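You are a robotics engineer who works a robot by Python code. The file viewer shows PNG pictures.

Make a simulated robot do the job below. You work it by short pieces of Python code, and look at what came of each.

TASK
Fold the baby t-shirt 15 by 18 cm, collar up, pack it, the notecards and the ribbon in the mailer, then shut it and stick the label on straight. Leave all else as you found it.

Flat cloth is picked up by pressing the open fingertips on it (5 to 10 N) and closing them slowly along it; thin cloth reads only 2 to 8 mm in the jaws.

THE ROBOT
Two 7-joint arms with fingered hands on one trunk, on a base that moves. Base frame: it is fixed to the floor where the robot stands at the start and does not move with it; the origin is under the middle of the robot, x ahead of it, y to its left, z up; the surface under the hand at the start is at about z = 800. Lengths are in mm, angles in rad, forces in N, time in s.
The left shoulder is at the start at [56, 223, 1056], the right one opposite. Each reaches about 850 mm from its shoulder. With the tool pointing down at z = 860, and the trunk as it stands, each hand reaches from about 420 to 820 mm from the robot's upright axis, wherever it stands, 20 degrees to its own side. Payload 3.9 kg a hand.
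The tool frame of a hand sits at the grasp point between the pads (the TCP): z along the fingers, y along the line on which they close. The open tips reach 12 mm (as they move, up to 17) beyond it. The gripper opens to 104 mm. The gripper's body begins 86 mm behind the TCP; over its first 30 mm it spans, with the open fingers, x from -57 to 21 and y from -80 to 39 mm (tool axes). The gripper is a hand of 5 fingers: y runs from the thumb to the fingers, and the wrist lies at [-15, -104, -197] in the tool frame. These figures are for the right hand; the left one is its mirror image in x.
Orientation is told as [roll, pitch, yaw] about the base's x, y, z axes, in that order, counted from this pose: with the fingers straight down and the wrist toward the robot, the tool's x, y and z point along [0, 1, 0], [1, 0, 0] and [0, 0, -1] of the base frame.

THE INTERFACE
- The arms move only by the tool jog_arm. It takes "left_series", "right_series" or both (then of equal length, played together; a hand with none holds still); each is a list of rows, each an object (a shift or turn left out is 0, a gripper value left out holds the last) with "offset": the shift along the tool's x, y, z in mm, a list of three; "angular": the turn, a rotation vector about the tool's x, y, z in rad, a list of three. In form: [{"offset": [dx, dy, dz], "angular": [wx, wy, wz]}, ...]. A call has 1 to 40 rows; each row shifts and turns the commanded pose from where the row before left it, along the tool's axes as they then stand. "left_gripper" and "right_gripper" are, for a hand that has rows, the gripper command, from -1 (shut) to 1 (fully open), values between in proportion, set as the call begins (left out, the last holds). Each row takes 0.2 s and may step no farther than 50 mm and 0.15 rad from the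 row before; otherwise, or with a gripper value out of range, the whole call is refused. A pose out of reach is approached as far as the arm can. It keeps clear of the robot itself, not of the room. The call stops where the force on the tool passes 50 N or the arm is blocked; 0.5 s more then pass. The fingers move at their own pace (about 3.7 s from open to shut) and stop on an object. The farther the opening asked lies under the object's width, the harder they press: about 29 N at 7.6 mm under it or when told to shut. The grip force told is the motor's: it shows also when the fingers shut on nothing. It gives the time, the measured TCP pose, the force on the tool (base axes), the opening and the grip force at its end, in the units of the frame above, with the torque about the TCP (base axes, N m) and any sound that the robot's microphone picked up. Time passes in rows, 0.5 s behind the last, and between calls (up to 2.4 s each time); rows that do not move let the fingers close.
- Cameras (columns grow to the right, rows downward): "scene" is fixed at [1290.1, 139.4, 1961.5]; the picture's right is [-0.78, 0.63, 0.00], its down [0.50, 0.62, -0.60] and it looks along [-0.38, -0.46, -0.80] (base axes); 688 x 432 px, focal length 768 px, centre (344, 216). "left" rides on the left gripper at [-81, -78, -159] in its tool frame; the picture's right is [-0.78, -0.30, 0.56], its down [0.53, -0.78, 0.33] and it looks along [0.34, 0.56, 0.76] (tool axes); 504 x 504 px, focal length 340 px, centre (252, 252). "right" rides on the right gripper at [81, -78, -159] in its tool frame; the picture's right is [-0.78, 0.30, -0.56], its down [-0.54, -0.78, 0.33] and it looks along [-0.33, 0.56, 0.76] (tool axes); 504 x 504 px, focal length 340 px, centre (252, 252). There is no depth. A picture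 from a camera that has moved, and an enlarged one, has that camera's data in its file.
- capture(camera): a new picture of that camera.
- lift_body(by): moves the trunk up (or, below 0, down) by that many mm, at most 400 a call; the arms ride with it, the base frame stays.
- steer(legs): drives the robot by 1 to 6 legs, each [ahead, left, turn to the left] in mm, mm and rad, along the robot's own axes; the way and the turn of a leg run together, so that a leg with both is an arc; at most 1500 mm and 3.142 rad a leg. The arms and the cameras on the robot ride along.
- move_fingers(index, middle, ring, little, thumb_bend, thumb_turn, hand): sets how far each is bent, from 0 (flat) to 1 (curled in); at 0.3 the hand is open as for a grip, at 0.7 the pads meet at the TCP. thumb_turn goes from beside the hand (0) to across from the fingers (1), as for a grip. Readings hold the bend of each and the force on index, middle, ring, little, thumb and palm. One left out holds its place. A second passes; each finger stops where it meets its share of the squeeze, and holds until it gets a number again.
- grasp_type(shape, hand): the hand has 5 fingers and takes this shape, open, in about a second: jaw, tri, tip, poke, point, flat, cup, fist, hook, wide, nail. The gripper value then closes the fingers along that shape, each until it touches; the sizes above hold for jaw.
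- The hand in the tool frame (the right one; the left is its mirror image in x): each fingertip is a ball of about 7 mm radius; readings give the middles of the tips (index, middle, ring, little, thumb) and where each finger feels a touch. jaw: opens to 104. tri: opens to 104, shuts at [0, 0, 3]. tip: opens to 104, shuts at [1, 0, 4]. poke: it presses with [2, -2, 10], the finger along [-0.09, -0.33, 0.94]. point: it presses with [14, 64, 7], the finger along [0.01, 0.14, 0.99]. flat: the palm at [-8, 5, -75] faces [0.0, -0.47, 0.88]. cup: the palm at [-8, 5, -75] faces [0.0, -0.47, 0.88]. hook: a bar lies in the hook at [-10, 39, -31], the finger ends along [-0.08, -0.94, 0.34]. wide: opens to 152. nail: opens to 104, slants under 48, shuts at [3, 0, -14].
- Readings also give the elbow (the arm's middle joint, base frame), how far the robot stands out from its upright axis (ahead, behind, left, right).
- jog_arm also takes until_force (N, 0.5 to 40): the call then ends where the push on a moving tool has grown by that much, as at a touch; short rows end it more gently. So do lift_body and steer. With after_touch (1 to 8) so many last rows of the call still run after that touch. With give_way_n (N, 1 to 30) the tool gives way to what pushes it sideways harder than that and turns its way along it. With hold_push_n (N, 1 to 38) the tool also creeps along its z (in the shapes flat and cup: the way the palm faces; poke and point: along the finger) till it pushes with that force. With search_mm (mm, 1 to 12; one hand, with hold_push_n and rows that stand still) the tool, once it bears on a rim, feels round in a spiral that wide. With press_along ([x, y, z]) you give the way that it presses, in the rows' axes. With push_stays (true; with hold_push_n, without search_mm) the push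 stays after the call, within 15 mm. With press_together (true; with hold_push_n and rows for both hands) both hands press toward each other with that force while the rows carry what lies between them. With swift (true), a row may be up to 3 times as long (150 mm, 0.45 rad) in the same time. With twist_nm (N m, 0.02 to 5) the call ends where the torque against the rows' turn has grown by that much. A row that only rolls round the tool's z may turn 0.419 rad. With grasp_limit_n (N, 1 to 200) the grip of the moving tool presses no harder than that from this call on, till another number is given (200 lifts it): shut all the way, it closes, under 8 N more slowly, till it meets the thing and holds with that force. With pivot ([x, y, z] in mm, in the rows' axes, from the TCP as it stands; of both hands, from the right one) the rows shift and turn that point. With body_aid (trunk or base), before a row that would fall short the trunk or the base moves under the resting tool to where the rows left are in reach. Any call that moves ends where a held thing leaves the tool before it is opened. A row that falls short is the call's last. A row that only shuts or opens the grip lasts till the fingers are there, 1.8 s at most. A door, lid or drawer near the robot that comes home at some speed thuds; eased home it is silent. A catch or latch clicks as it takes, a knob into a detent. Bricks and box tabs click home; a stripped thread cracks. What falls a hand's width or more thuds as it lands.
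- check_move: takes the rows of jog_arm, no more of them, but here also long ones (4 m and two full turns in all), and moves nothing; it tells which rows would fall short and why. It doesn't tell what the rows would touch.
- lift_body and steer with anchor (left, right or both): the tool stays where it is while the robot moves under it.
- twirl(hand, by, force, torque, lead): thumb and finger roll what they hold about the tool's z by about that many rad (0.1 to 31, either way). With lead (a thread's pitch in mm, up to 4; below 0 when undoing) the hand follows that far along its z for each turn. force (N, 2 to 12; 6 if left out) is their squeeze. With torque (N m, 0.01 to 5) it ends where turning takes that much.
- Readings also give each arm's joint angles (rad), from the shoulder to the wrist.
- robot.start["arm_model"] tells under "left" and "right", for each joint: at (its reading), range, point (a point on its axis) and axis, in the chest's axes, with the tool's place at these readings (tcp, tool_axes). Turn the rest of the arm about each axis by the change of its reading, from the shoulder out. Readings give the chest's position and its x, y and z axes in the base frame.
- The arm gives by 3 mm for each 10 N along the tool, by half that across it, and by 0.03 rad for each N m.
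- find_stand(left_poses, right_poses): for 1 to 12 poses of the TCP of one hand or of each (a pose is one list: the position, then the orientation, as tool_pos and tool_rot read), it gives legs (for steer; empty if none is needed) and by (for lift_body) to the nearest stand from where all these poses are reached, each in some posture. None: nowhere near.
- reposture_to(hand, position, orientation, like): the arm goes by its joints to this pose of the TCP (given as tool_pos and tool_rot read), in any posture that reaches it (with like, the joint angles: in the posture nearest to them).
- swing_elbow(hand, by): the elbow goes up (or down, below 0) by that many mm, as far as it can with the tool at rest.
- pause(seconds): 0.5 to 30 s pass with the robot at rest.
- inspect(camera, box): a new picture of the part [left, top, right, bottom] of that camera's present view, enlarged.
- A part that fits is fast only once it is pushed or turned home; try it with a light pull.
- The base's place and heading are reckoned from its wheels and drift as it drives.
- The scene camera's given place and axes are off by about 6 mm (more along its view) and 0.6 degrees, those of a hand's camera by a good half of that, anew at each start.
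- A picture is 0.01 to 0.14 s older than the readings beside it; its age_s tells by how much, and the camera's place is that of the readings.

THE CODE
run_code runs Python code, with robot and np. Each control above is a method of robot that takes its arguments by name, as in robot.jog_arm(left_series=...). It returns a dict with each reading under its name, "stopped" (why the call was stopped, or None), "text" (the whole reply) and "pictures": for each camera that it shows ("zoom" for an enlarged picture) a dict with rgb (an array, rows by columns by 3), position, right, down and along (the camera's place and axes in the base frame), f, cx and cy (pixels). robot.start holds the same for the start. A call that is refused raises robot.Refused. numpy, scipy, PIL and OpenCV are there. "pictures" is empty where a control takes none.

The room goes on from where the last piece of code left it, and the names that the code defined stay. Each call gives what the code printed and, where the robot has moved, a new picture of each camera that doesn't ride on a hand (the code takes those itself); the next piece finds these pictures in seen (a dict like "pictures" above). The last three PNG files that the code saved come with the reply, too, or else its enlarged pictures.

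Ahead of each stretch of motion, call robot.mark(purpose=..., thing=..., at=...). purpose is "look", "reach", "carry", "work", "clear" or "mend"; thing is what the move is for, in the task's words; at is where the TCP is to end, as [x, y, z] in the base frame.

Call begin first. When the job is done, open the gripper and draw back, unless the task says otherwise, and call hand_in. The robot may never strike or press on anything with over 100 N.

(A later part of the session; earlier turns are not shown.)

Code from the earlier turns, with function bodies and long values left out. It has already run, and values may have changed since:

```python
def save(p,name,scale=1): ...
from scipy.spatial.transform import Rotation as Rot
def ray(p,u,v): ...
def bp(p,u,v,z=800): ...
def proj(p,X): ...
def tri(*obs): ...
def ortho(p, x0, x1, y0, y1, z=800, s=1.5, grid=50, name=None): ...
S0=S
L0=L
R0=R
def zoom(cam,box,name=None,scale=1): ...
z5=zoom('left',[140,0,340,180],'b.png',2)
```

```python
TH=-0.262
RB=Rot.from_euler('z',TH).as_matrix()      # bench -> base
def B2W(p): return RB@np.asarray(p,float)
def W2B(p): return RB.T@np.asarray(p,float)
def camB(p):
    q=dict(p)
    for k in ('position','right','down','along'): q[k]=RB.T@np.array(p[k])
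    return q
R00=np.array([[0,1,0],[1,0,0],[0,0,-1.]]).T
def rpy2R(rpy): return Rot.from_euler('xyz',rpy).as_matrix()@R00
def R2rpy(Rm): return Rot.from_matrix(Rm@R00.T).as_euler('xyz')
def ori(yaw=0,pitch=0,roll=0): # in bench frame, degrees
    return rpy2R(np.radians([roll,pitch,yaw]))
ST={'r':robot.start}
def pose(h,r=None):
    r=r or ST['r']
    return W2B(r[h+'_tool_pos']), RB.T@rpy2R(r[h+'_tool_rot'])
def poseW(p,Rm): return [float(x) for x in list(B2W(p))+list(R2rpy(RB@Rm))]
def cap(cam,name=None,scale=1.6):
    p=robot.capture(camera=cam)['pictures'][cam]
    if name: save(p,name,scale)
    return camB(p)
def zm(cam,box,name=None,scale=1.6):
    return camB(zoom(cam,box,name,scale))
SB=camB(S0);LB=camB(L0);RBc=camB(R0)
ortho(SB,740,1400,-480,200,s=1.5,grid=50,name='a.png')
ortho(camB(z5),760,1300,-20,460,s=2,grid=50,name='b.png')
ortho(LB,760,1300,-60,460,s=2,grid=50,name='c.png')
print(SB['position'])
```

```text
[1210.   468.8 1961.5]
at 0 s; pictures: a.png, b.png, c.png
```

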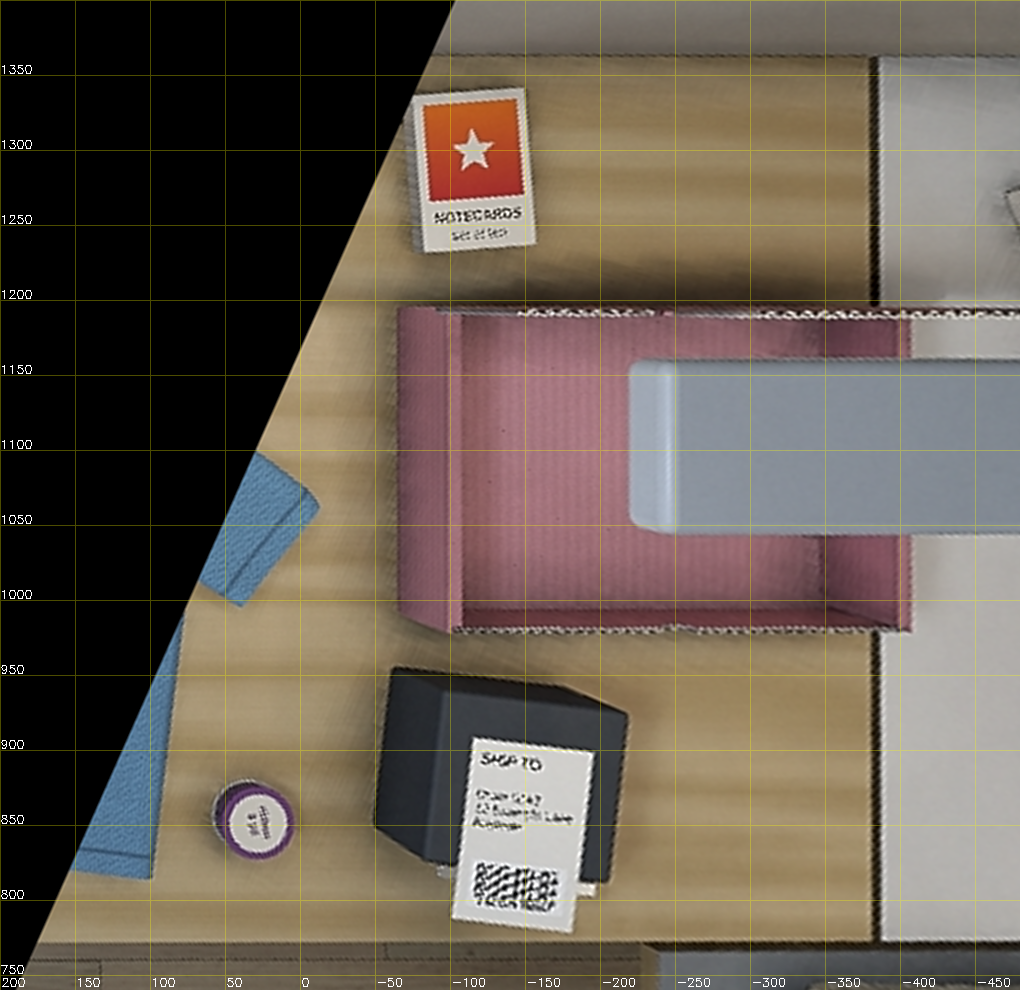

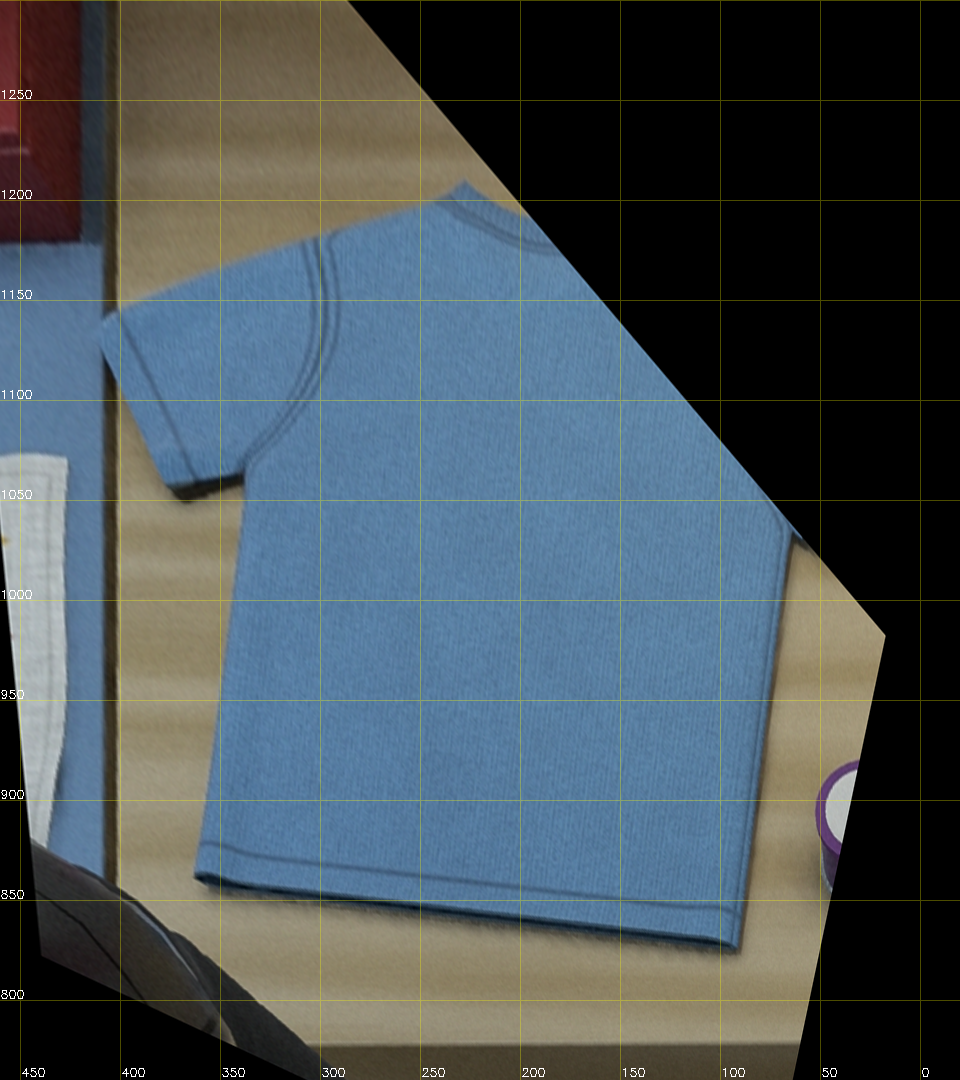

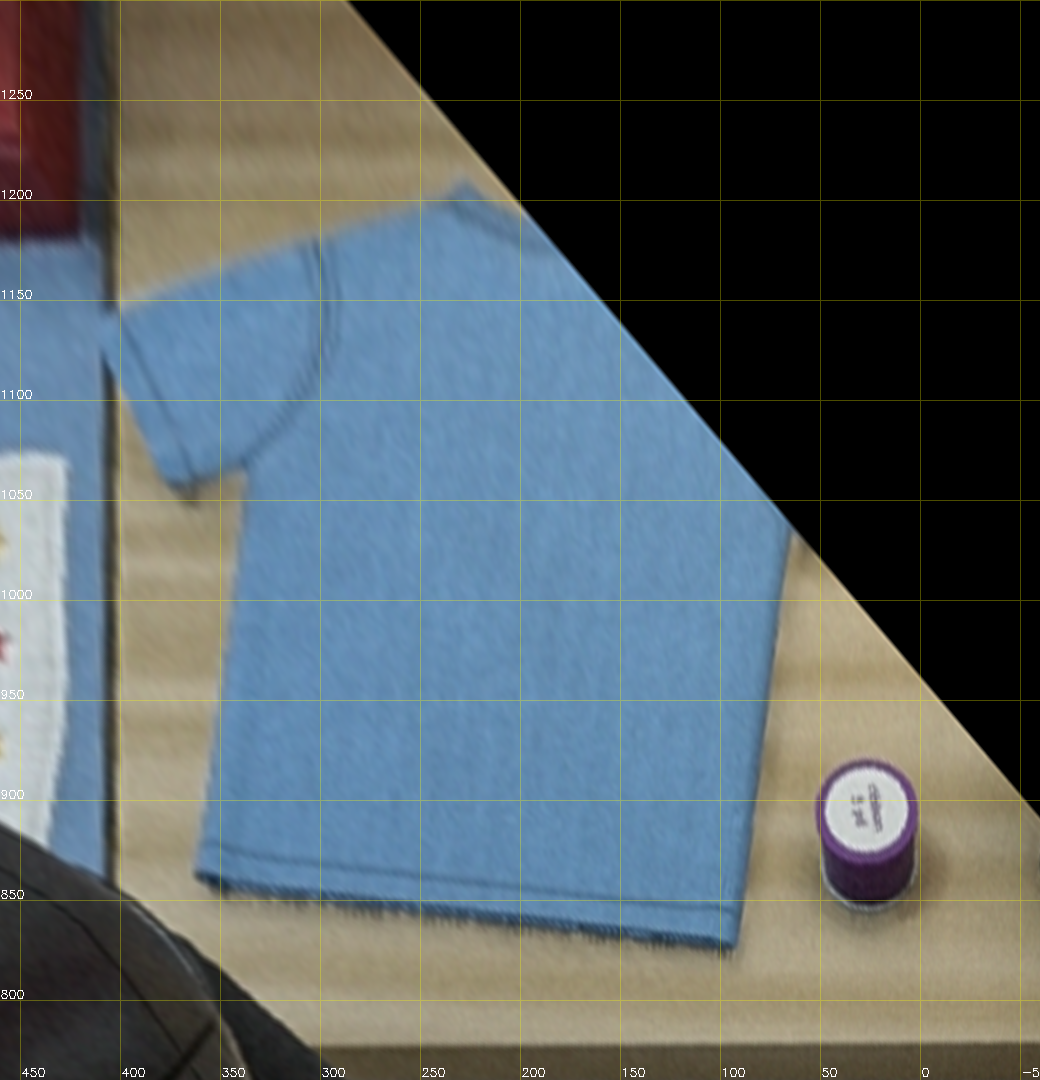

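```python
from scipy.optimize import least_squares
AM=robot.start['arm_model']
def fk_chest(h,q):
    m=AM[h]; Rm=np.eye(3); t=np.zeros(3); pts=[]
    for i in range(7):
        a=np.array(m['axis'][i]);a/=np.linalg.norm(a); p=np.array(m['point'][i])
        pts.append(Rm@p+t)
        Ri=Rot.from_rotvec(a*(q[i]-m['at'][i])).as_matrix()
        t=t+Rm@(p-Ri@p); Rm=Rm@Ri
    return Rm@np.array(m['tcp'])+t, Rm@np.array(m['tool_axes']).T, np.array(pts)
def chest(r=None):
    r=r or ST['r']
    return W2B(r['chest position']), RB.T@np.array(r['chest axes']).T
def fk(h,q,C=None):
    c,Rc=C or chest()
    p,Rm,pts=fk_chest(h,q)
    return c+Rc@p,Rc@Rm,c+pts@Rc.T
def chest_at(u,v,head,dz=0,tilt=0.161,dx=19):
    Rz=Rot.from_euler('z',np.radians(head)).as_matrix()
    return np.array([u,v,1061.6+dz])+Rz@np.array([dx,0,0]), Rz@Rot.from_euler('y',tilt).as_matrix()
def ik(h,p,Rm,q0,C=None,w=0.5):
    lo,hi=np.array(AM[h]['range']).T; lo=lo+.03;hi=hi-.03
    q0=np.clip(q0,lo+1e-3,hi-1e-3)
    def f(q):
        pp,RR,_=fk(h,q,C)
        return np.r_[pp-p,200*Rot.from_matrix(RR@Rm.T).as_rotvec(),w*(q-q0)]
    s=least_squares(f,q0,bounds=(lo,hi))
    return s.x,np.linalg.norm(s.fun[:3]),np.linalg.norm(s.fun[3:6])/200
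for h in('left','right'):
    print(fk(h,robot.start[h+'_joint angles'])[0],pose(h)[0]); print(fk(h,robot.start[h+'_joint angles'])[2])
SA=np.radians(-7.2); SO=np.array([838,226.])
def sh(s,t,z=805): return np.array([SO[0]+s*np.cos(SA)-t*np.sin(SA),SO[1]+s*np.sin(SA)+t*np.cos(SA),z])
tests=[('left',sh(275,165,815),ori(-97)),('left',sh(275,-20,830),ori(-97)),('right',sh(25,120,815),ori(83)),('right',sh(25,30,830),ori(83)),
       ('right',sh(275,-165,815),ori(83)),('right',sh(275,20,830),ori(83)),('left',sh(25,-120,815),ori(-97)),('left',sh(25,-30,830),ori(-97)),
       ('left',sh(335,55,815),ori(-20)),('right',sh(335,-55,815),ori(10)),('left',sh(15,55,815),ori(-20)),('right',sh(15,-55,815),ori(10))]
np.set_printoptions(precision=2,suppress=True,linewidth=170)
for st in [(480,260,-7,0),(530,260,-7,0),(530,260,-7,120)]:
    C=chest_at(*st); print(st)
    for h,p,Rm in tests:
        q,e,er=ik(h,p,Rm,np.array(robot.start[h+'_joint angles']),C)
        print(' ',h,p,q,round(e,1),round(er,3),fk(h,q,C)[2][3].round(0))
```

```text
[491.7 106.  974.3] [492.9 104.1 973. ]
[[  14.3  162.8 1055.8]
 [  -3.8  229.9 1055.8]
 [  80.5  278.  1071.3]
 [ 286.3  372.9 1111.7]
 [ 331.2  287.7 1133.6]
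 [ 387.1   93.4 1171.7]
 [ 418.9  102.1 1127.7]]
[ 387.3 -306.1 1002.3] [ 388.5 -307.9 1000.5]
[[  93.8 -133.9 1055.8]
 [ 111.7 -201.  1055.8]
 [ 121.4 -295.6 1030.8]
 [ 157.5 -518.6  987. ]
 [ 207.6 -474.1 1059.7]
 [ 290.  -347.6 1199.3]
 [ 321.9 -339.  1155.5]]
(480, 260, -7, 0)
  left [1131.51  355.23  815.  ] [ 1.43  0.4  -0.93  0.8   1.63 -1.54 -1.27] 0.0 0.0 [874. 553. 977.]
  left [1108.32  171.69  830.  ] [ 1.51  0.06 -1.01  0.68  1.56 -1.4  -1.06] 0.0 0.0 [885. 439. 993.]
  right [877.84 341.92 815.  ] [-1.12  2.54  1.11  2.16  1.56 -0.3  -0.01] 101.1 0.259 [ 758. -170. 1128.]
  right [866.56 252.63 830.  ] [-1.12  2.54  1.14  2.11  1.76 -0.48 -0.2 ] 31.1 0.108 [ 758. -170. 1128.]
  right [1090.15   27.83  815.  ] [-1.12  2.54  0.9   1.25  2.69 -0.83 -1.45] 32.6 0.151 [ 757. -172. 1124.]
  right [1113.34  211.38  830.  ] [-1.12  2.54  1.07  1.6   2.4  -0.45 -1.04] 102.2 0.339 [ 758. -170. 1127.]
  left [847.76 103.81 815.  ] [ 1.45  0.27 -1.41  1.84  1.36 -1.08 -0.05] 0.0 0.0 [880. 506. 970.]
  left [859.04 193.1  830.  ] [ 1.41  0.53 -1.3   2.02  1.46 -1.14 -0.16] 0.0 0.0 [860. 591. 968.]
  left [1177.25  238.58  815.  ] [ 1.61  0.31 -1.49  1.13  1.05 -1.03  0.7 ] 0.0 0.0 [ 888.  519. 1019.]
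  right [1163.47  129.45  815.  ] [-1.12  2.54  1.01  1.6   1.12 -0.48  1.08] 85.1 0.236 [ 758. -171. 1126.]
  left [859.78 278.69 815.  ] [ 1.6   0.63 -1.63  2.44  0.75 -1.58  1.59] 0.0 0.0 [ 859.  617. 1017.]
  right [845.99 169.55 815.  ] [-1.12  2.54  1.11  2.44  0.8  -1.17  1.76] 12.6 0.061 [ 758. -170. 1128.]
(530, 260, -7, 0)
  left [1131.51  355.23  815.  ] [ 1.33  0.56 -0.93  1.18  1.66 -1.49 -1.08] 0.0 0.0 [900. 603. 954.]
  left [1108.32  171.69  830.  ] [ 1.42  0.21 -1.06  1.09  1.55 -1.36 -0.82] 0.0 0.0 [930. 488. 967.]
  right [877.84 341.92 815.  ] [-1.12  2.54  1.11  2.26  1.38 -0.32  0.21] 93.2 0.239 [ 808. -170. 1128.]
  right [866.56 252.63 830.  ] [-1.12  2.54  1.15  2.24  1.56 -0.5   0.04] 23.0 0.08 [ 808. -170. 1128.]
  right [1090.15   27.83  815.  ] [-1.12  2.54  0.9   1.28  2.67 -0.91 -1.42] 8.7 0.043 [ 807. -172. 1124.]
  right [1113.34  211.38  830.  ] [-1.12  2.54  1.08  1.67  2.33 -0.48 -0.94] 76.9 0.268 [ 808. -170. 1127.]
  left [847.76 103.81 815.  ] [ 1.5   0.26 -1.49  1.99  1.28 -1.04  0.16] 0.0 0.0 [934. 502. 984.]
  left [859.04 193.1  830.  ] [ 1.46  0.54 -1.39  2.18  1.38 -1.09  0.03] 0.0 0.0 [912. 593. 982.]
  left [1177.25  238.58  815.  ] [ 1.62  0.41 -1.53  1.4   0.98 -1.1   0.89] 0.0 0.0 [ 932.  551. 1021.]
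  right [1163.47  129.45  815.  ] [-1.12  2.54  1.03  1.69  1.1  -0.57  1.13] 57.2 0.179 [ 808. -170. 1126.]
  left [859.78 278.69 815.  ] [ 1.9   0.44 -1.9   2.48  0.9  -1.5   1.91] 14.0 0.066 [ 928.  562. 1100.]
  right [845.99 169.55 815.  ] [-1.12  2.54  1.14  2.48  0.91 -1.18  1.74] 21.5 0.12 [ 808. -170. 1128.]
(530, 260, -7, 120)
  left [1131.51  355.23  815.  ] [ 1.17  0.5  -0.98  1.03  1.62 -1.33 -1.27] 0.0 0.0 [ 886.  588. 1029.]
  left [1108.32  171.69  830.  ] [ 1.26  0.17 -1.12  0.95  1.52 -1.19 -1.  ] 0.0 0.0 [ 912.  477. 1036.]
  right [877.84 341.92 815.  ] [-1.12  2.54  0.83  2.25  0.8  -0.14  0.62] 151.2 0.223 [ 807. -172. 1243.]
  right [866.56 252.63 830.  ] [-1.12  2.54  0.78  2.23  1.04 -0.17  0.34] 75.5 0.131 [ 807. -173. 1242.]
  right [1090.15   27.83  815.  ] [-1.12  2.54  0.64  1.49  2.83 -0.51 -1.62] 50.8 0.168 [ 806. -174. 1240.]
  right [1113.34  211.38  830.  ] [-1.12  2.54  0.83  1.75  2.56 -0.24 -1.25] 127.5 0.289 [ 807. -172. 1243.]
  left [847.76 103.81 815.  ] [ 1.44  0.24 -1.8   1.86  1.1  -0.73  0.17] 0.0 0.0 [ 927.  497. 1078.]
  left [859.04 193.1  830.  ] [ 1.45  0.53 -1.78  2.06  1.17 -0.74  0.03] 0.0 0.0 [ 910.  591. 1089.]
  left [1177.25  238.58  815.  ] [ 1.46  0.36 -1.65  1.27  0.84 -0.89  0.97] 0.0 0.0 [ 926.  535. 1089.]
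  right [1163.47  129.45  815.  ] [-1.12  2.54  0.77  1.73  0.69 -0.37  1.56] 113.9 0.201 [ 807. -173. 1242.]
  left [859.78 278.69 815.  ] [ 1.35  0.55 -1.95  2.4   0.28 -1.57  1.76] 0.0 0.0 [ 897.  598. 1060.]
  right [845.99 169.55 815.  ] [ 0.07  0.21 -0.69  2.39 -0.16 -1.6   0.39] 0.0 0.0 [541. -19. 853.]
at 0 s; pictures: none, as the robot has not moved
```

```python
qn=np.array([1.45,0.4,-1.3,1.5,1.3,-1.2,0.3])
for st in [(500,260,-7,0),(530,260,-7,0),(530,260,-7,100)]:
    C=chest_at(*st); print(st)
    for h,p,Rm in tests:
        q,e,er=ik(h,p,Rm,qn,C)
        print(' ',h,p,q,round(e,1),round(er,3),fk(h,q,C)[2][3].round(0))
r=robot.find_stand(left_poses=[poseW(p,Rm) for h,p,Rm in tests if h=='left'],right_poses=[poseW(p,Rm) for h,p,Rm in tests if h=='right'])
print(r)
r=robot.find_stand(left_poses=[poseW([1285,-100,820],ori(-87))])
print(r)
r=robot.find_stand(right_poses=[poseW([1090,-300,870],ori(0)),poseW([1190,-400,1000],ori(30))],left_poses=[poseW([1090,-130,870],ori(0)),poseW([1190,-30,1000],ori(-30))])
print(r)
```

```text
(500, 260, -7, 0)
  left [1131.51  355.23  815.  ] [ 1.41  0.49 -1.01  0.97  1.7  -1.49 -1.19] 0.0 0.0 [885. 580. 973.]
  left [1108.32  171.69  830.  ] [ 1.49  0.14 -1.09  0.87  1.61 -1.35 -0.95] 0.0 0.0 [905. 465. 985.]
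  right [877.84 341.92 815.  ] [ 1.41  0.22 -1.38  1.87  1.29 -1.12  0.02] 0.0 0.0 [830. -58. 959.]
  right [866.56 252.63 830.  ] [ 1.4   0.5  -1.3   2.06  1.4  -1.15 -0.07] 0.0 0.0 [ 793. -140.  964.]
  right [1090.15   27.83  815.  ] [ 1.41  0.48 -1.01  0.98  1.7  -1.48 -1.17] 0.0 0.0 [ 798. -137.  973.]
  right [1113.34  211.38  830.  ] [ 1.49  0.12 -1.09  0.85  1.61 -1.35 -0.95] 0.0 0.0 [846. -26. 987.]
  left [847.76 103.81 815.  ] [ 1.41  0.26 -1.38  1.9   1.3  -1.12  0.02] 0.0 0.0 [897. 503. 958.]
  left [859.04 193.1  830.  ] [ 1.39  0.53 -1.29  2.08  1.42 -1.15 -0.09] 0.0 0.0 [878. 591. 963.]
  left [1177.25  238.58  815.  ] [ 1.51  0.34 -1.33  1.24  0.91 -1.15  0.71] 0.0 0.0 [902. 529. 990.]
  right [1163.47  129.45  815.  ] [ 1.51  0.33 -1.33  1.23  0.95 -1.12  0.63] 0.0 0.0 [827. -92. 992.]
  left [859.78 278.69 815.  ] [ 1.4   0.59 -1.46  2.48  0.7  -1.75  1.52] 2.3 0.01 [872. 607. 965.]
  right [845.99 169.55 815.  ] [ 1.22  0.55 -1.29  2.48  0.62 -1.81  1.33] 0.0 0.0 [ 764. -151.  919.]
(530, 260, -7, 0)
  left [1131.51  355.23  815.  ] [ 1.36  0.58 -1.01  1.18  1.72 -1.45 -1.08] 0.0 0.0 [901. 608. 964.]
  left [1108.32  171.69  830.  ] [ 1.45  0.22 -1.12  1.09  1.61 -1.32 -0.82] 0.0 0.0 [932. 492. 975.]
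  right [877.84 341.92 815.  ] [ 1.41  0.24 -1.4   1.97  1.24 -1.13  0.12] 0.0 0.0 [859. -61. 957.]
  right [866.56 252.63 830.  ] [ 1.4   0.52 -1.32  2.17  1.36 -1.15  0.02] 0.0 0.0 [ 820. -145.  964.]
  right [1090.15   27.83  815.  ] [ 1.36  0.58 -1.01  1.18  1.72 -1.45 -1.08] 0.0 0.0 [ 806. -164.  964.]
  right [1113.34  211.38  830.  ] [ 1.45  0.22 -1.12  1.08  1.61 -1.32 -0.82] 0.0 0.0 [865. -57. 975.]
  left [847.76 103.81 815.  ] [ 1.41  0.25 -1.4   1.99  1.24 -1.13  0.12] 0.0 0.0 [927. 499. 956.]
  left [859.04 193.1  830.  ] [ 1.4   0.53 -1.32  2.18  1.36 -1.15  0.02] 0.0 0.0 [908. 590. 964.]
  left [1177.25  238.58  815.  ] [ 1.48  0.39 -1.31  1.4   0.86 -1.21  0.79] 0.0 0.0 [927. 546. 983.]
  right [1163.47  129.45  815.  ] [ 1.48  0.4  -1.31  1.4   0.9  -1.17  0.71] 0.0 0.0 [ 845. -112.  984.]
  left [859.78 278.69 815.  ] [ 1.78  0.47 -1.8   2.48  0.88 -1.59  1.83] 14.0 0.066 [ 929.  570. 1066.]
  right [845.99 169.55 815.  ] [ 1.1   0.44 -1.19  2.48  0.61 -1.98  1.27] 14.1 0.066 [ 793. -120.  883.]
(530, 260, -7, 100)
  left [1131.51  355.23  815.  ] [ 1.23  0.54 -1.05  1.06  1.68 -1.32 -1.24] 0.0 0.0 [ 890.  596. 1023.]
  left [1108.32  171.69  830.  ] [ 1.31  0.19 -1.16  0.99  1.57 -1.19 -0.96] 0.0 0.0 [ 918.  484. 1030.]
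  right [877.84 341.92 815.  ] [ 1.24  0.25 -1.54  1.88  1.07 -0.98  0.04] 0.0 0.0 [ 835.  -63. 1006.]
  right [866.56 252.63 830.  ] [ 1.24  0.54 -1.49  2.08  1.16 -0.98 -0.07] 0.0 0.0 [ 798. -148. 1020.]
  right [1090.15   27.83  815.  ] [ 1.22  0.54 -1.05  1.07  1.68 -1.32 -1.23] 0.0 0.0 [ 798. -150. 1024.]
  right [1113.34  211.38  830.  ] [ 1.31  0.19 -1.16  0.98  1.57 -1.19 -0.96] 0.0 0.0 [ 853.  -46. 1031.]
  left [847.76 103.81 815.  ] [ 1.24  0.26 -1.54  1.89  1.07 -0.98  0.04] 0.0 0.0 [ 905.  507. 1005.]
  left [859.04 193.1  830.  ] [ 1.24  0.55 -1.49  2.09  1.16 -0.98 -0.07] 0.0 0.0 [ 888.  598. 1020.]
  left [1177.25  238.58  815.  ] [ 1.31  0.36 -1.34  1.3   0.72 -1.05  0.81] 0.0 0.0 [ 912.  537. 1031.]
  right [1163.47  129.45  815.  ] [ 1.31  0.37 -1.34  1.29  0.77 -1.01  0.72] 0.0 0.0 [ 834. -100. 1033.]
  left [859.78 278.69 815.  ] [ 0.89  0.59 -1.43  2.44  0.18 -1.72  1.32] 0.0 0.0 [823. 619. 945.]
  right [845.99 169.55 815.  ] [ 0.89  0.61 -1.43  2.44  0.2  -1.66  1.27] 0.0 0.0 [ 726. -159.  949.]
{'stopped': None, 'text': 'legs: [[675.0, -75.0, 0.0], [0.0, 0.0, -0.262]]\nby: 200.0', 'legs': [[675.0, -75.0, 0.0], [0.0, 0.0, -0.262]], 'by': 200.0, 'pictures': {}}
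{'stopped': None, 'text': 'legs: [[600.0, -150.0, 0.0], [0.0, 0.0, -1.047]]\nby: 0.0', 'legs': [[600.0, -150.0, 0.0], [0.0, 0.0, -1.047]], 'by': 0.0, 'pictures': {}}
{'stopped': None, 'text': 'legs: [[600.0, -225.0, 0.0]]\nby: 0.0', 'legs': [[600.0, -225.0, 0.0]], 'by': 0.0, 'pictures': {}}
at 0 s; pictures: scene
```

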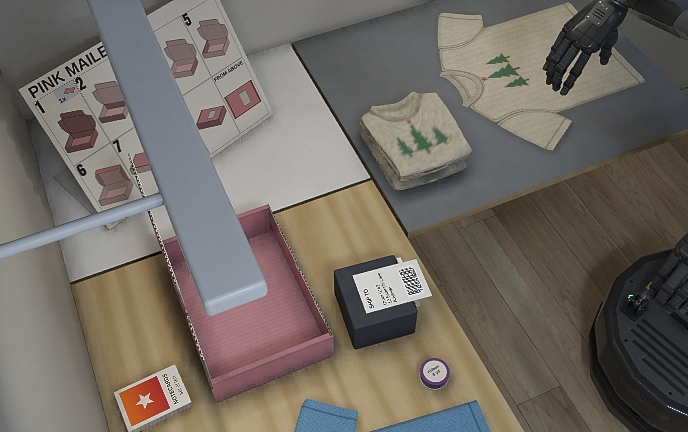

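```python
def upd(r,show=True,hands=('left','right')):
    ST['r']=r
    if show:
        print('t',r['clock'],'stopped',r['stopped'])
        for h in hands:
            p,Rm=pose(h); 
            print(h,'p',p.round(1),'rpy',np.degrees(R2rpy(Rm)).round(1),'F',W2B(r[h+'_contact_force']).round(1),'w',r[h+'_grip_width'],'g',r[h+'_grip_force'],'ff',r[h+'_finger forces'],'elb',W2B(r[h+'_elbow']).round(0))
        for line in r['text'].split('\n'):
            if not any(line.startswith(k) for k in ('clock','left_','right_','trunk','robot x','stands','chest')): print('  |',line)
    return r
def base():
    x,y,hd=ST['r']['robot x, y, heading']; p=W2B([x,y,0]); return p[0],p[1],np.degrees(hd-TH)
def leg_to(u,v,head):
    u0,v0,h0=base(); th=np.radians(head-h0)
    d=Rot.from_euler('z',-np.radians(h0)).apply([u-u0,v-v0,0])[:2]
    if abs(th)<1e-4: return [float(d[0]),float(d[1]),0.]
    s=np.sin(th)/th;c=(1-np.cos(th))/th
    a=np.linalg.solve([[s,-c],[c,s]],d)
    return [float(a[0]),float(a[1]),float(th)]
def mark(purpose,thing,at): robot.mark(purpose=purpose,thing=thing,at=[float(x) for x in B2W(at)])
mark('reach','baby t-shirt',sh(275,165,815))
r=upd(robot.lift_body(by=100))
print(r['chest position'],r['chest axes'],r['stands out'])
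lg=leg_to(520,260,-7); print(lg)
r=upd(robot.steer(legs=[lg]))
print(base(),r['text'])
L1=cap('left','l.png');R1=cap('right','r.png')
```

```text
t 1.8 stopped None
left p [ 492.9  103.4 1072.5] rpy [-0.1  0.  15.1] F [ 0.1 -0.1  0.1] w 103.7 g 0.1 ff [0.0, 0.1, 0.1, 0.0, 0.1, 0.1] elb [ 272.  334. 1126.]
right p [ 388.8 -308.5 1099.5] rpy [ 0.1 -0.1 15. ] F [-0.1  0.2 -0.5] w 103.7 g 0.0 ff [0.0, 0.1, 0.1, 0.0, 0.0, 0.1] elb [ 172. -511. 1071.]
[-15.2, -2.5, 1163.2] [[0.9988, 0.0002, -0.0486], [-0.0001, 1.0, 0.0022], [0.0486, -0.0021, 0.9988]] [580.0, 380.0, 320.0, 610.0]
[541.4481986262509, 228.46925287269318, -0.38517304763960303]
t 5.6 stopped None
left p [1018.2  172.6 1073. ] rpy [-0.1  0.1 -7. ] F [ 0.1 -0.3 -0.2] w 103.7 g 0.2 ff [0.0, 0.0, 0.0, 0.0, 0.0, 0.1] elb [ 899.  469. 1126.]
right p [ 766.3 -169.8 1100.7] rpy [ 0.   0.1 -7.2] F [ 0.3  0.2 -0.3] w 103.7 g 0.0 ff [0.1, 0.0, 0.1, 0.0, 0.0, 0.0] elb [ 490. -278. 1074.]
(np.float64(522.5077397889945), np.float64(263.0117713346616), np.float64(-7.047380880109126)) clock: 5.6
left_tool_pos: [1028.2, -97.0, 1073.0]
left_tool_rot: [-0.002, 0.002, -0.384]
left_contact_force: [0.0, -0.3, -0.2]
left_ft_torque: [0.03, -0.02, 0.02]
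left_grip_width: 103.7
left_grip_force: 0.2
left_shape: jaw
left_bend: [0.3, 0.3, 0.3, 0.3, 0.3, 0.97]
left_finger forces: [0.0, 0.0, 0.0, 0.0, 0.0, 0.1]
left_fingertips: [[-5.5, 58.4, 3.1], [11.0, 59.4, 4.0], [27.8, 60.0, 0.5], [42.8, 57.0, -19.2], [-0.1, -59.3, 1.4]]
left_joint angles: [1.478, 0.141, -1.051, 1.665, 0.78, -1.906, 1.173]
left_elbow: [990.0, 220.0, 1126.0]
right_tool_pos: [696.2, -362.5, 1100.7]
right_tool_rot: [0.0, 0.002, -0.387]
right_contact_force: [0.3, 0.1, -0.3]
right_ft_torque: [-0.02, 0.01, -0.01]
right_grip_width: 103.7
right_grip_force: 0.0
right_shape: jaw
right_bend: [0.3, 0.3, 0.3, 0.3, 0.3, 0.97]
right_finger forces: [0.1, 0.0, 0.1, 0.0, 0.0, 0.0]
right_fingertips: [[6.2, 56.8, 2.7], [-10.5, 58.9, 3.7], [-27.6, 59.9, -0.3], [-42.9, 57.3, -18.4], [-0.1, -58.9, 1.6]]
right_joint angles: [0.023, 1.253, 0.871, 2.33, 1.504, -1.866, 0.525]
right_elbow: [401.0, -395.0, 1074.0]
trunk travel left (down, up): [-278.0, 113.0]
robot x, y, heading: [572.8, 118.7, -0.385]
stands out: [580.0, 380.0, 320.0, 610.0]
chest position: [557.4, 121.3, 1163.2]
chest axes: [[0.9252, -0.3764, -0.0487], [0.3769, 0.9263, 0.0018], [0.0445, -0.02, 0.9988]]
at 6 s; pictures: scene, l.png, r.png
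```

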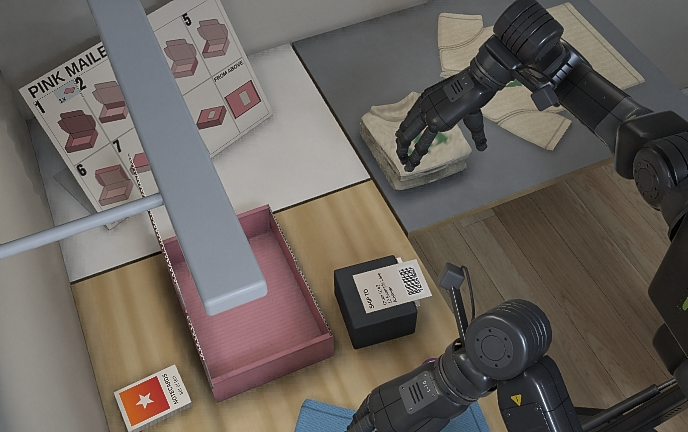

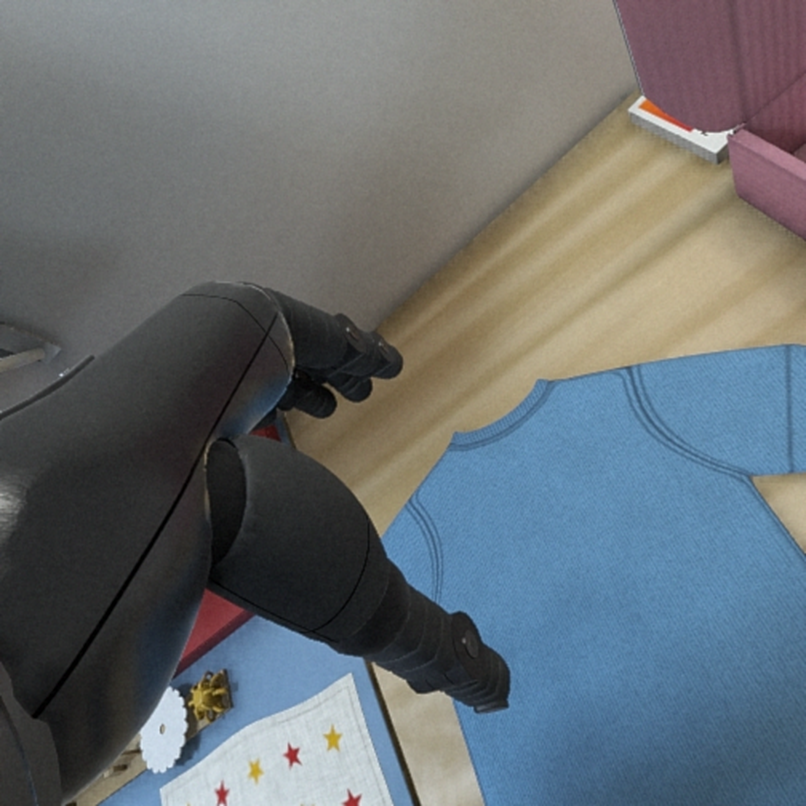

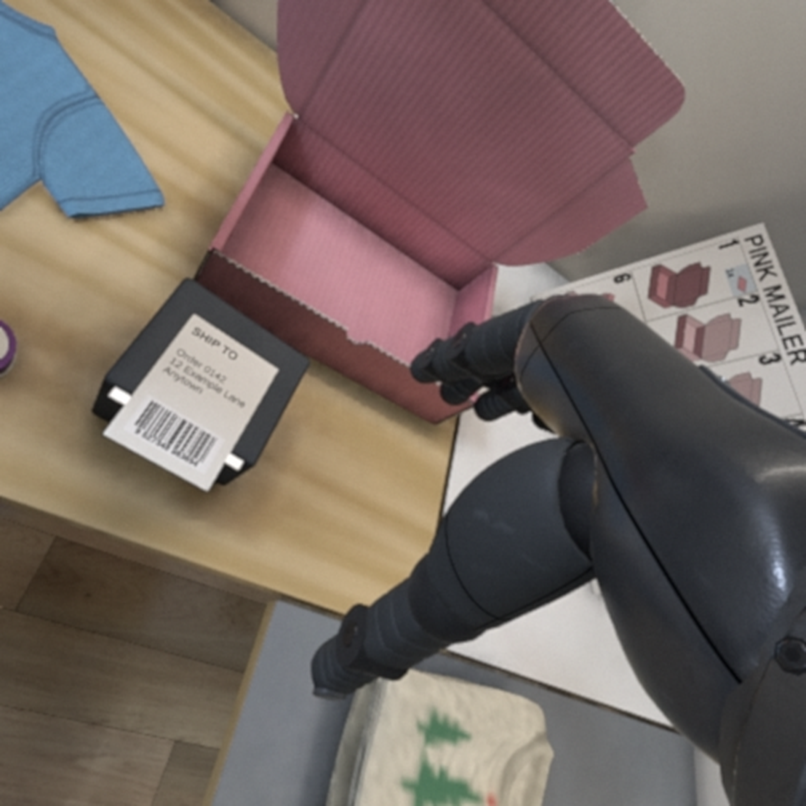

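```python
S1=camB(seen['scene'])
ortho(L1,900,1380,-150,450,z=805,s=1.7,grid=50,name='a.png')
ortho(R1,750,1250,-420,220,z=803,s=1.6,grid=50,name='b.png')
zR=zm('right',[40,0,420,330],'c.png',2)
```

```text
at 6 s; pictures: a.png, b.png, c.png
```

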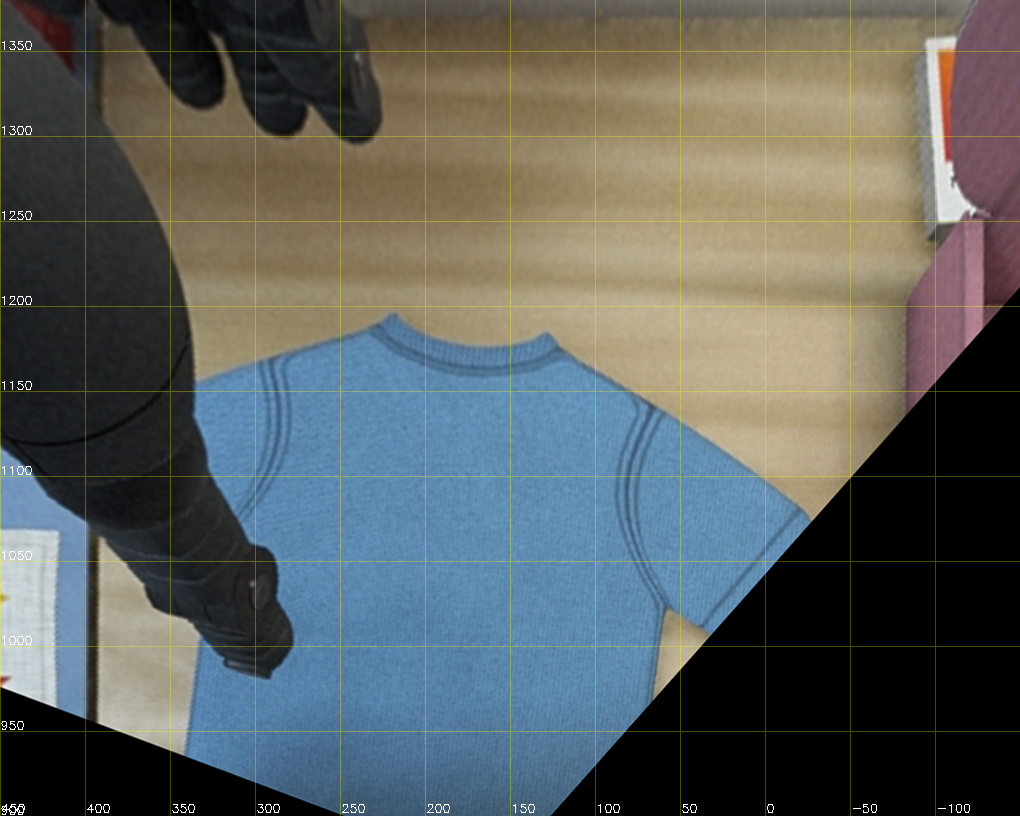

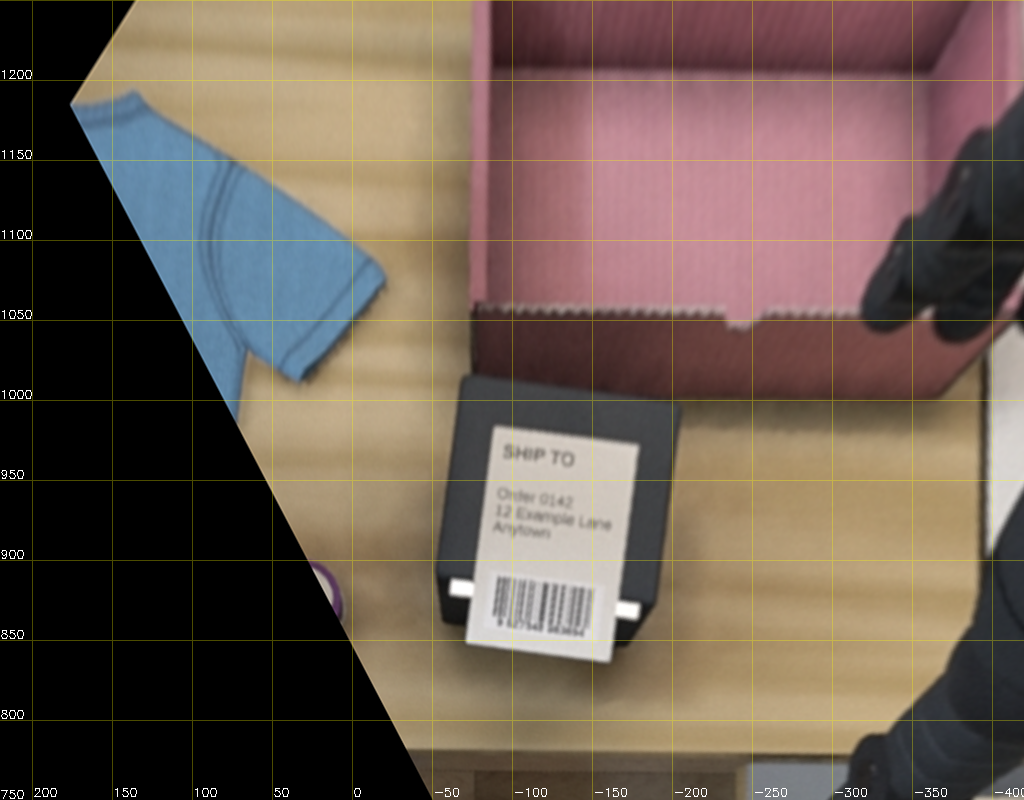

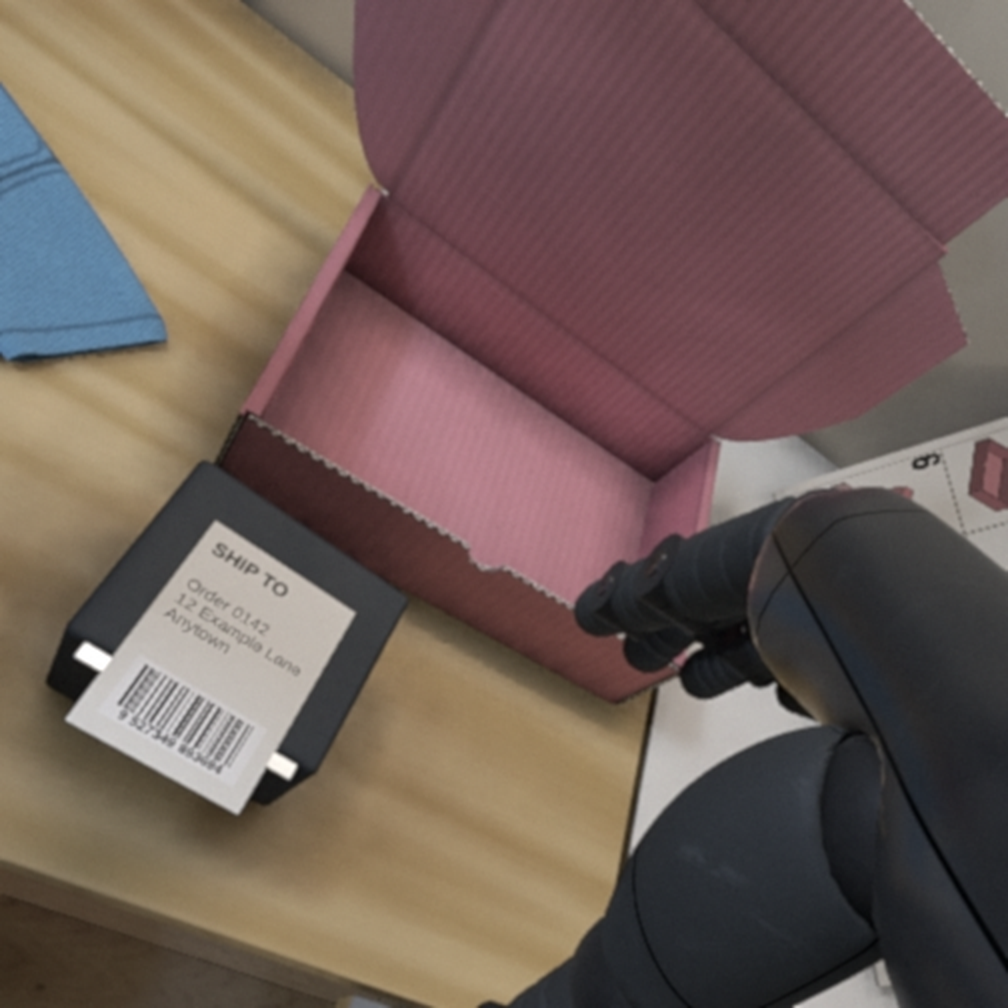

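```python
from scipy.interpolate import CubicSpline, PchipInterpolator
from scipy.spatial.transform import Slerp
SA=np.radians(-7.5); SO=np.array([839,224.]); SY=-7.5
def to_sh(p):
    d=np.asarray(p)[:2]-SO; return np.array([d[0]*np.cos(SA)+d[1]*np.sin(SA),-d[0]*np.sin(SA)+d[1]*np.cos(SA)])
def rows_from(poses):
    rows=[]
    for (p0,Ra),(p1,Rb) in zip(poses[:-1],poses[1:]):
        rows.append({'offset':[float(x) for x in Ra.T@(p1-p0)],'angular':[float(x) for x in Rot.from_matrix(Ra.T@Rb).as_rotvec()]})
    return rows
def seglen(wps,v,w):
    return np.array([max(np.linalg.norm(b[0]-a[0])/v,Rot.from_matrix(a[1].T@b[1]).magnitude()/w,1e-3) for a,b in zip(wps[:-1],wps[1:])])
def sample(wps,T,n,ease=.5):
    t=np.r_[0,np.cumsum(T)]; t/=t[-1]
    x=np.linspace(0,1,n+1); x=(1-ease)*x+ease*(3*x**2-2*x**3); x=np.clip(x,0,1)
    P=PchipInterpolator(t,np.array([w[0] for w in wps]))(x)
    Rs=Slerp(t,Rot.from_matrix(np.array([w[1] for w in wps])))(x).as_matrix()
    return list(zip(P,Rs))
def plan(left=None,right=None,v=30,w=.1,n=None,ease=.5,start=None):
    W={}
    for h,l in(('left',left),('right',right)):
        if l is not None:
            s=(start or {}).get(h) or pose(h)
            W[h]=[s]
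            for p,Rm in l: W[h].append((np.array(p,float),W[h][-1][1] if Rm is None else Rm))
    T={h:seglen(W[h],v,w) for h in W}
    if len(W)==2 and len(T['left'])==len(T['right']):
        m=np.maximum(T['left'],T['right']); T={'left':m,'right':m}
    n=n or max(1,int(np.ceil(max(t.sum() for t in T.values()))))
    return {h:sample(W[h],T[h],n,ease) for h in W}
def series(P,hold=0):
    a={}
    for h in P: a[h+'_series']=rows_from(P[h])+[{'offset':[0,0,0]}]*hold
    return a
def chk(P):
    r=robot.check_move(**series(P)); print('check:',r['text']); return r
def run(P,hold=0,show=True,**kw):
    return upd(robot.jog_arm(**series(P,hold),**kw),show,hands=tuple(P))
def go(left=None,right=None,v=30,w=.1,n=None,ease=.5,hold=0,start=None,show=True,**kw):
    return run(plan(left,right,v,w,n,ease,start),hold,show,**kw)
def gv(wd): return float(np.clip(wd/104*2-1,-1,1))
def Q(h): return np.array(ST['r'][h+'_joint angles'])
def simq(h,poses,q0=None,C=None,every=3):
    q=Q(h) if q0 is None else q0
    for i,(p,Rm) in enumerate(poses):
        q,e,er=ik(h,p,Rm,q,C,w=2)
        if i%every==0 or i==len(poses)-1:
            pts=fk(h,q,C)[2]; print(h,i,p.round(0),q,round(e,1),round(er,3),'elb',pts[3].round(0),'wr',pts[5].round(0))
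    return q
PL=plan(left=[(sh(240,178,870),ori(SY-80))])
chk(PL); simq('left',PL['left'])
PR=plan(right=[(sh(28,120,880),ori(SY+90))]); chk(PR); simq('right',PR['right'])
qR,e,er=ik('right',sh(28,120,880),ori(SY+90),np.array([1.24,0.25,-1.54,1.88,1.07,-0.98,0.04]))
print(qR,e)
for a in np.linspace(0,1,9):
    p,Rm,pts=fk('right',Q('right')*(1-a)+qR*a); print(p.round(0),pts[3].round(0),pts[5].round(0))
```

```text
check: every row is in reach
left fingertips at the last pose, as now bent (base frame): [[1140.0, 17.0, 868.0], [1156.0, 12.0, 867.0], [1172.0, 8.0, 871.0], [1188.0, 7.0, 890.0], [1171.0, 130.0, 869.0]]
left 0 [1018.  173. 1073.] [ 1.48  0.14 -1.05  1.66  0.78 -1.9   1.17] 0.0 0.0 elb [ 900.  467. 1126.] wr [ 917.  201. 1270.]
left 3 [1031.  202. 1042.] [ 1.39  0.29 -1.04  1.74  0.83 -1.73  0.95] 0.0 0.0 elb [ 894.  517. 1100.] wr [ 937.  251. 1240.]
left 6 [1049.  247.  997.] [ 1.27  0.48 -1.    1.76  0.96 -1.47  0.55] 0.0 0.0 elb [ 873.  578. 1070.] wr [ 975.  322. 1194.]
left 9 [1069.  295.  946.] [ 1.16  0.6  -0.95  1.63  1.21 -1.27 -0.02] 0.0 0.0 elb [ 849.  618. 1048.] wr [1026.  391. 1144.]
left 12 [1088.  339.  901.] [ 1.1   0.62 -0.91  1.4   1.45 -1.27 -0.61] 0.0 0.0 elb [ 840.  624. 1036.] wr [1076.  444. 1098.]
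left 15 [1100.  369.  870.] [ 1.1   0.58 -0.9   1.18  1.57 -1.36 -1.  ] 0.0 0.0 elb [ 844.  614. 1033.] wr [1111.  474. 1067.]
check: right hand would fall short: row 6, 7, 15, 16, 17, 18, 19 (row 6: joint 4 at its end (1 is at the shoulder); short by 22.0 mm and 0.052 rad; another posture of the arm reaches the last pose; with body_aid the robot looks for a place from which the rows are in reach)
right fingertips at the last pose, as now bent (base frame): [[957.0, 156.0, 878.0], [973.0, 151.0, 877.0], [988.0, 144.0, 881.0], [1002.0, 137.0, 900.0], [917.0, 46.0, 879.0]]
right 0 [ 766. -170. 1101.] [ 0.02  1.25  0.87  2.33  1.5  -1.87  0.52] 0.0 0.0 elb [ 489. -277. 1072.] wr [ 661. -172. 1298.]
right 3 [ 779. -113. 1076.] [ 0.01  1.29  0.73  2.43  1.54 -1.69  0.54] 0.0 0.0 elb [ 491. -280. 1085.] wr [ 676. -133. 1273.]
right 6 [ 798.  -29. 1040.] [-0.15  1.63  0.53  2.48  1.58 -1.18  0.56] 5.8 0.032 elb [ 500. -289. 1188.] wr [ 714.  -81. 1241.]
right 9 [821.  68. 998.] [-0.59  2.11  0.69  2.48  1.41 -0.68  0.72] 5.1 0.028 elb [ 603. -249. 1297.] wr [ 754.   -6. 1197.]
right 12 [843. 167. 955.] [-0.93  2.48  0.88  2.37  1.14 -0.53  0.89] 0.0 0.0 elb [ 722. -179. 1301.] wr [ 791.   76. 1152.]
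right 15 [864. 257. 916.] [-1.12  2.54  0.97  2.24  1.23 -0.36  0.52] 45.4 0.118 elb [ 756. -167. 1260.] wr [ 823.   94. 1120.]
right 18 [879. 324. 887.] [-1.12  2.54  0.93  2.22  1.4  -0.2   0.19] 111.8 0.225 elb [ 756. -167. 1260.] wr [ 828.   87. 1112.]
right 19 [882. 339. 880.] [-1.12  2.54  0.93  2.21  1.46 -0.18  0.09] 127.8 0.247 elb [ 756. -167. 1259.] wr [ 829.   87. 1111.]
[ 1.28  0.24 -1.46  1.8   1.28 -1.02 -0.05] 0.0003027272623323397
[ 766. -168. 1103.] [ 489. -277. 1074.] [ 660. -170. 1300.]
[ 806. -140. 1064.] [ 514. -265. 1034.] [ 703. -185. 1257.]
[ 848.  -90. 1030.] [ 550. -248. 1002.] [ 755. -176. 1214.]
[ 887.  -22. 1005.] [ 595. -226.  981.] [ 808. -140. 1178.]
[915.  61. 987.] [ 644. -199.  971.] [ 856.  -80. 1151.]
[926. 150. 972.] [ 693. -168.  975.] [ 890.   -1. 1134.]
[919. 233. 953.] [ 740. -134.  992.] [ 905.   86. 1120.]
[901. 300. 923.] [ 781.  -98. 1019.] [ 900.  168. 1103.]
[882. 339. 880.] [ 813.  -60. 1055.] [ 884.  234. 1077.]
at 6 s; pictures: scene
```

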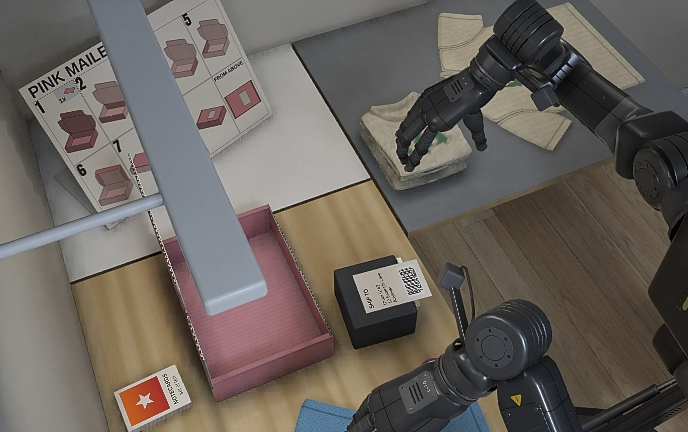

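```python
mark('reach','baby t-shirt, left sleeve',sh(238,180,850))
PL=plan(left=[(sh(238,180,850),ori(SY-80))])
run(PL,left_gripper=gv(50))
print(ST['r']['left_fingertips'],ST['r']['left_bend'],Q('left'))
tp=sh(28,120,870)
mark('reach','baby t-shirt, left hem corner',tp)
pw=poseW(tp,ori(SY+90))
r=upd(robot.reposture_to(hand='right',position=pw[:3],orientation=pw[3:],like=[1.28,0.24,-1.46,1.8,1.28,-1.02,-0.05]))
print(Q('right'))
L2=cap('left','l.png');R2=cap('right','r.png')
```

```text
t 9.6 stopped None
left p [1098.2  371.8  851.1] rpy [  0.    0.3 -87.3] F [-0.   0.1  0. ] w 49.9 g 0.0 ff [0.1, 0.0, 0.0, 0.0, 0.1, 0.0] elb [ 841.  620. 1032.]
  | left joints allow a turn about the tool's z of: [0.873, -3.84]
[[-6.2, 31.8, 3.7], [11.4, 32.3, 4.5], [26.9, 32.7, -0.5], [42.8, 34.8, -13.2], [0.0, -33.3, 3.1]] [0.51, 0.51, 0.51, 0.51, 0.51, 1.0] [ 1.1   0.6  -0.96  1.18  1.61 -1.3  -1.02]
t 14.7 stopped None
left p [1098.8  373.6  850.6] rpy [ -0.1   0.2 -87.3] F [-0.1 -0.3  0.1] w 49.9 g 0.0 ff [0.0, 0.1, 0.0, 0.0, 0.0, 0.0] elb [ 841.  621. 1032.]
right p [882.5 339.5 869.9] rpy [ 0.1  0.  82.5] F [-0.1  0.2 -0.1] w 103.7 g 0.0 ff [0.0, 0.1, 0.0, 0.0, 0.0, 0.0] elb [ 811.  -61. 1052.]
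[ 1.27  0.25 -1.48  1.8   1.27 -1.   -0.05]
at 15 s; pictures: scene, l.png, r.png
```

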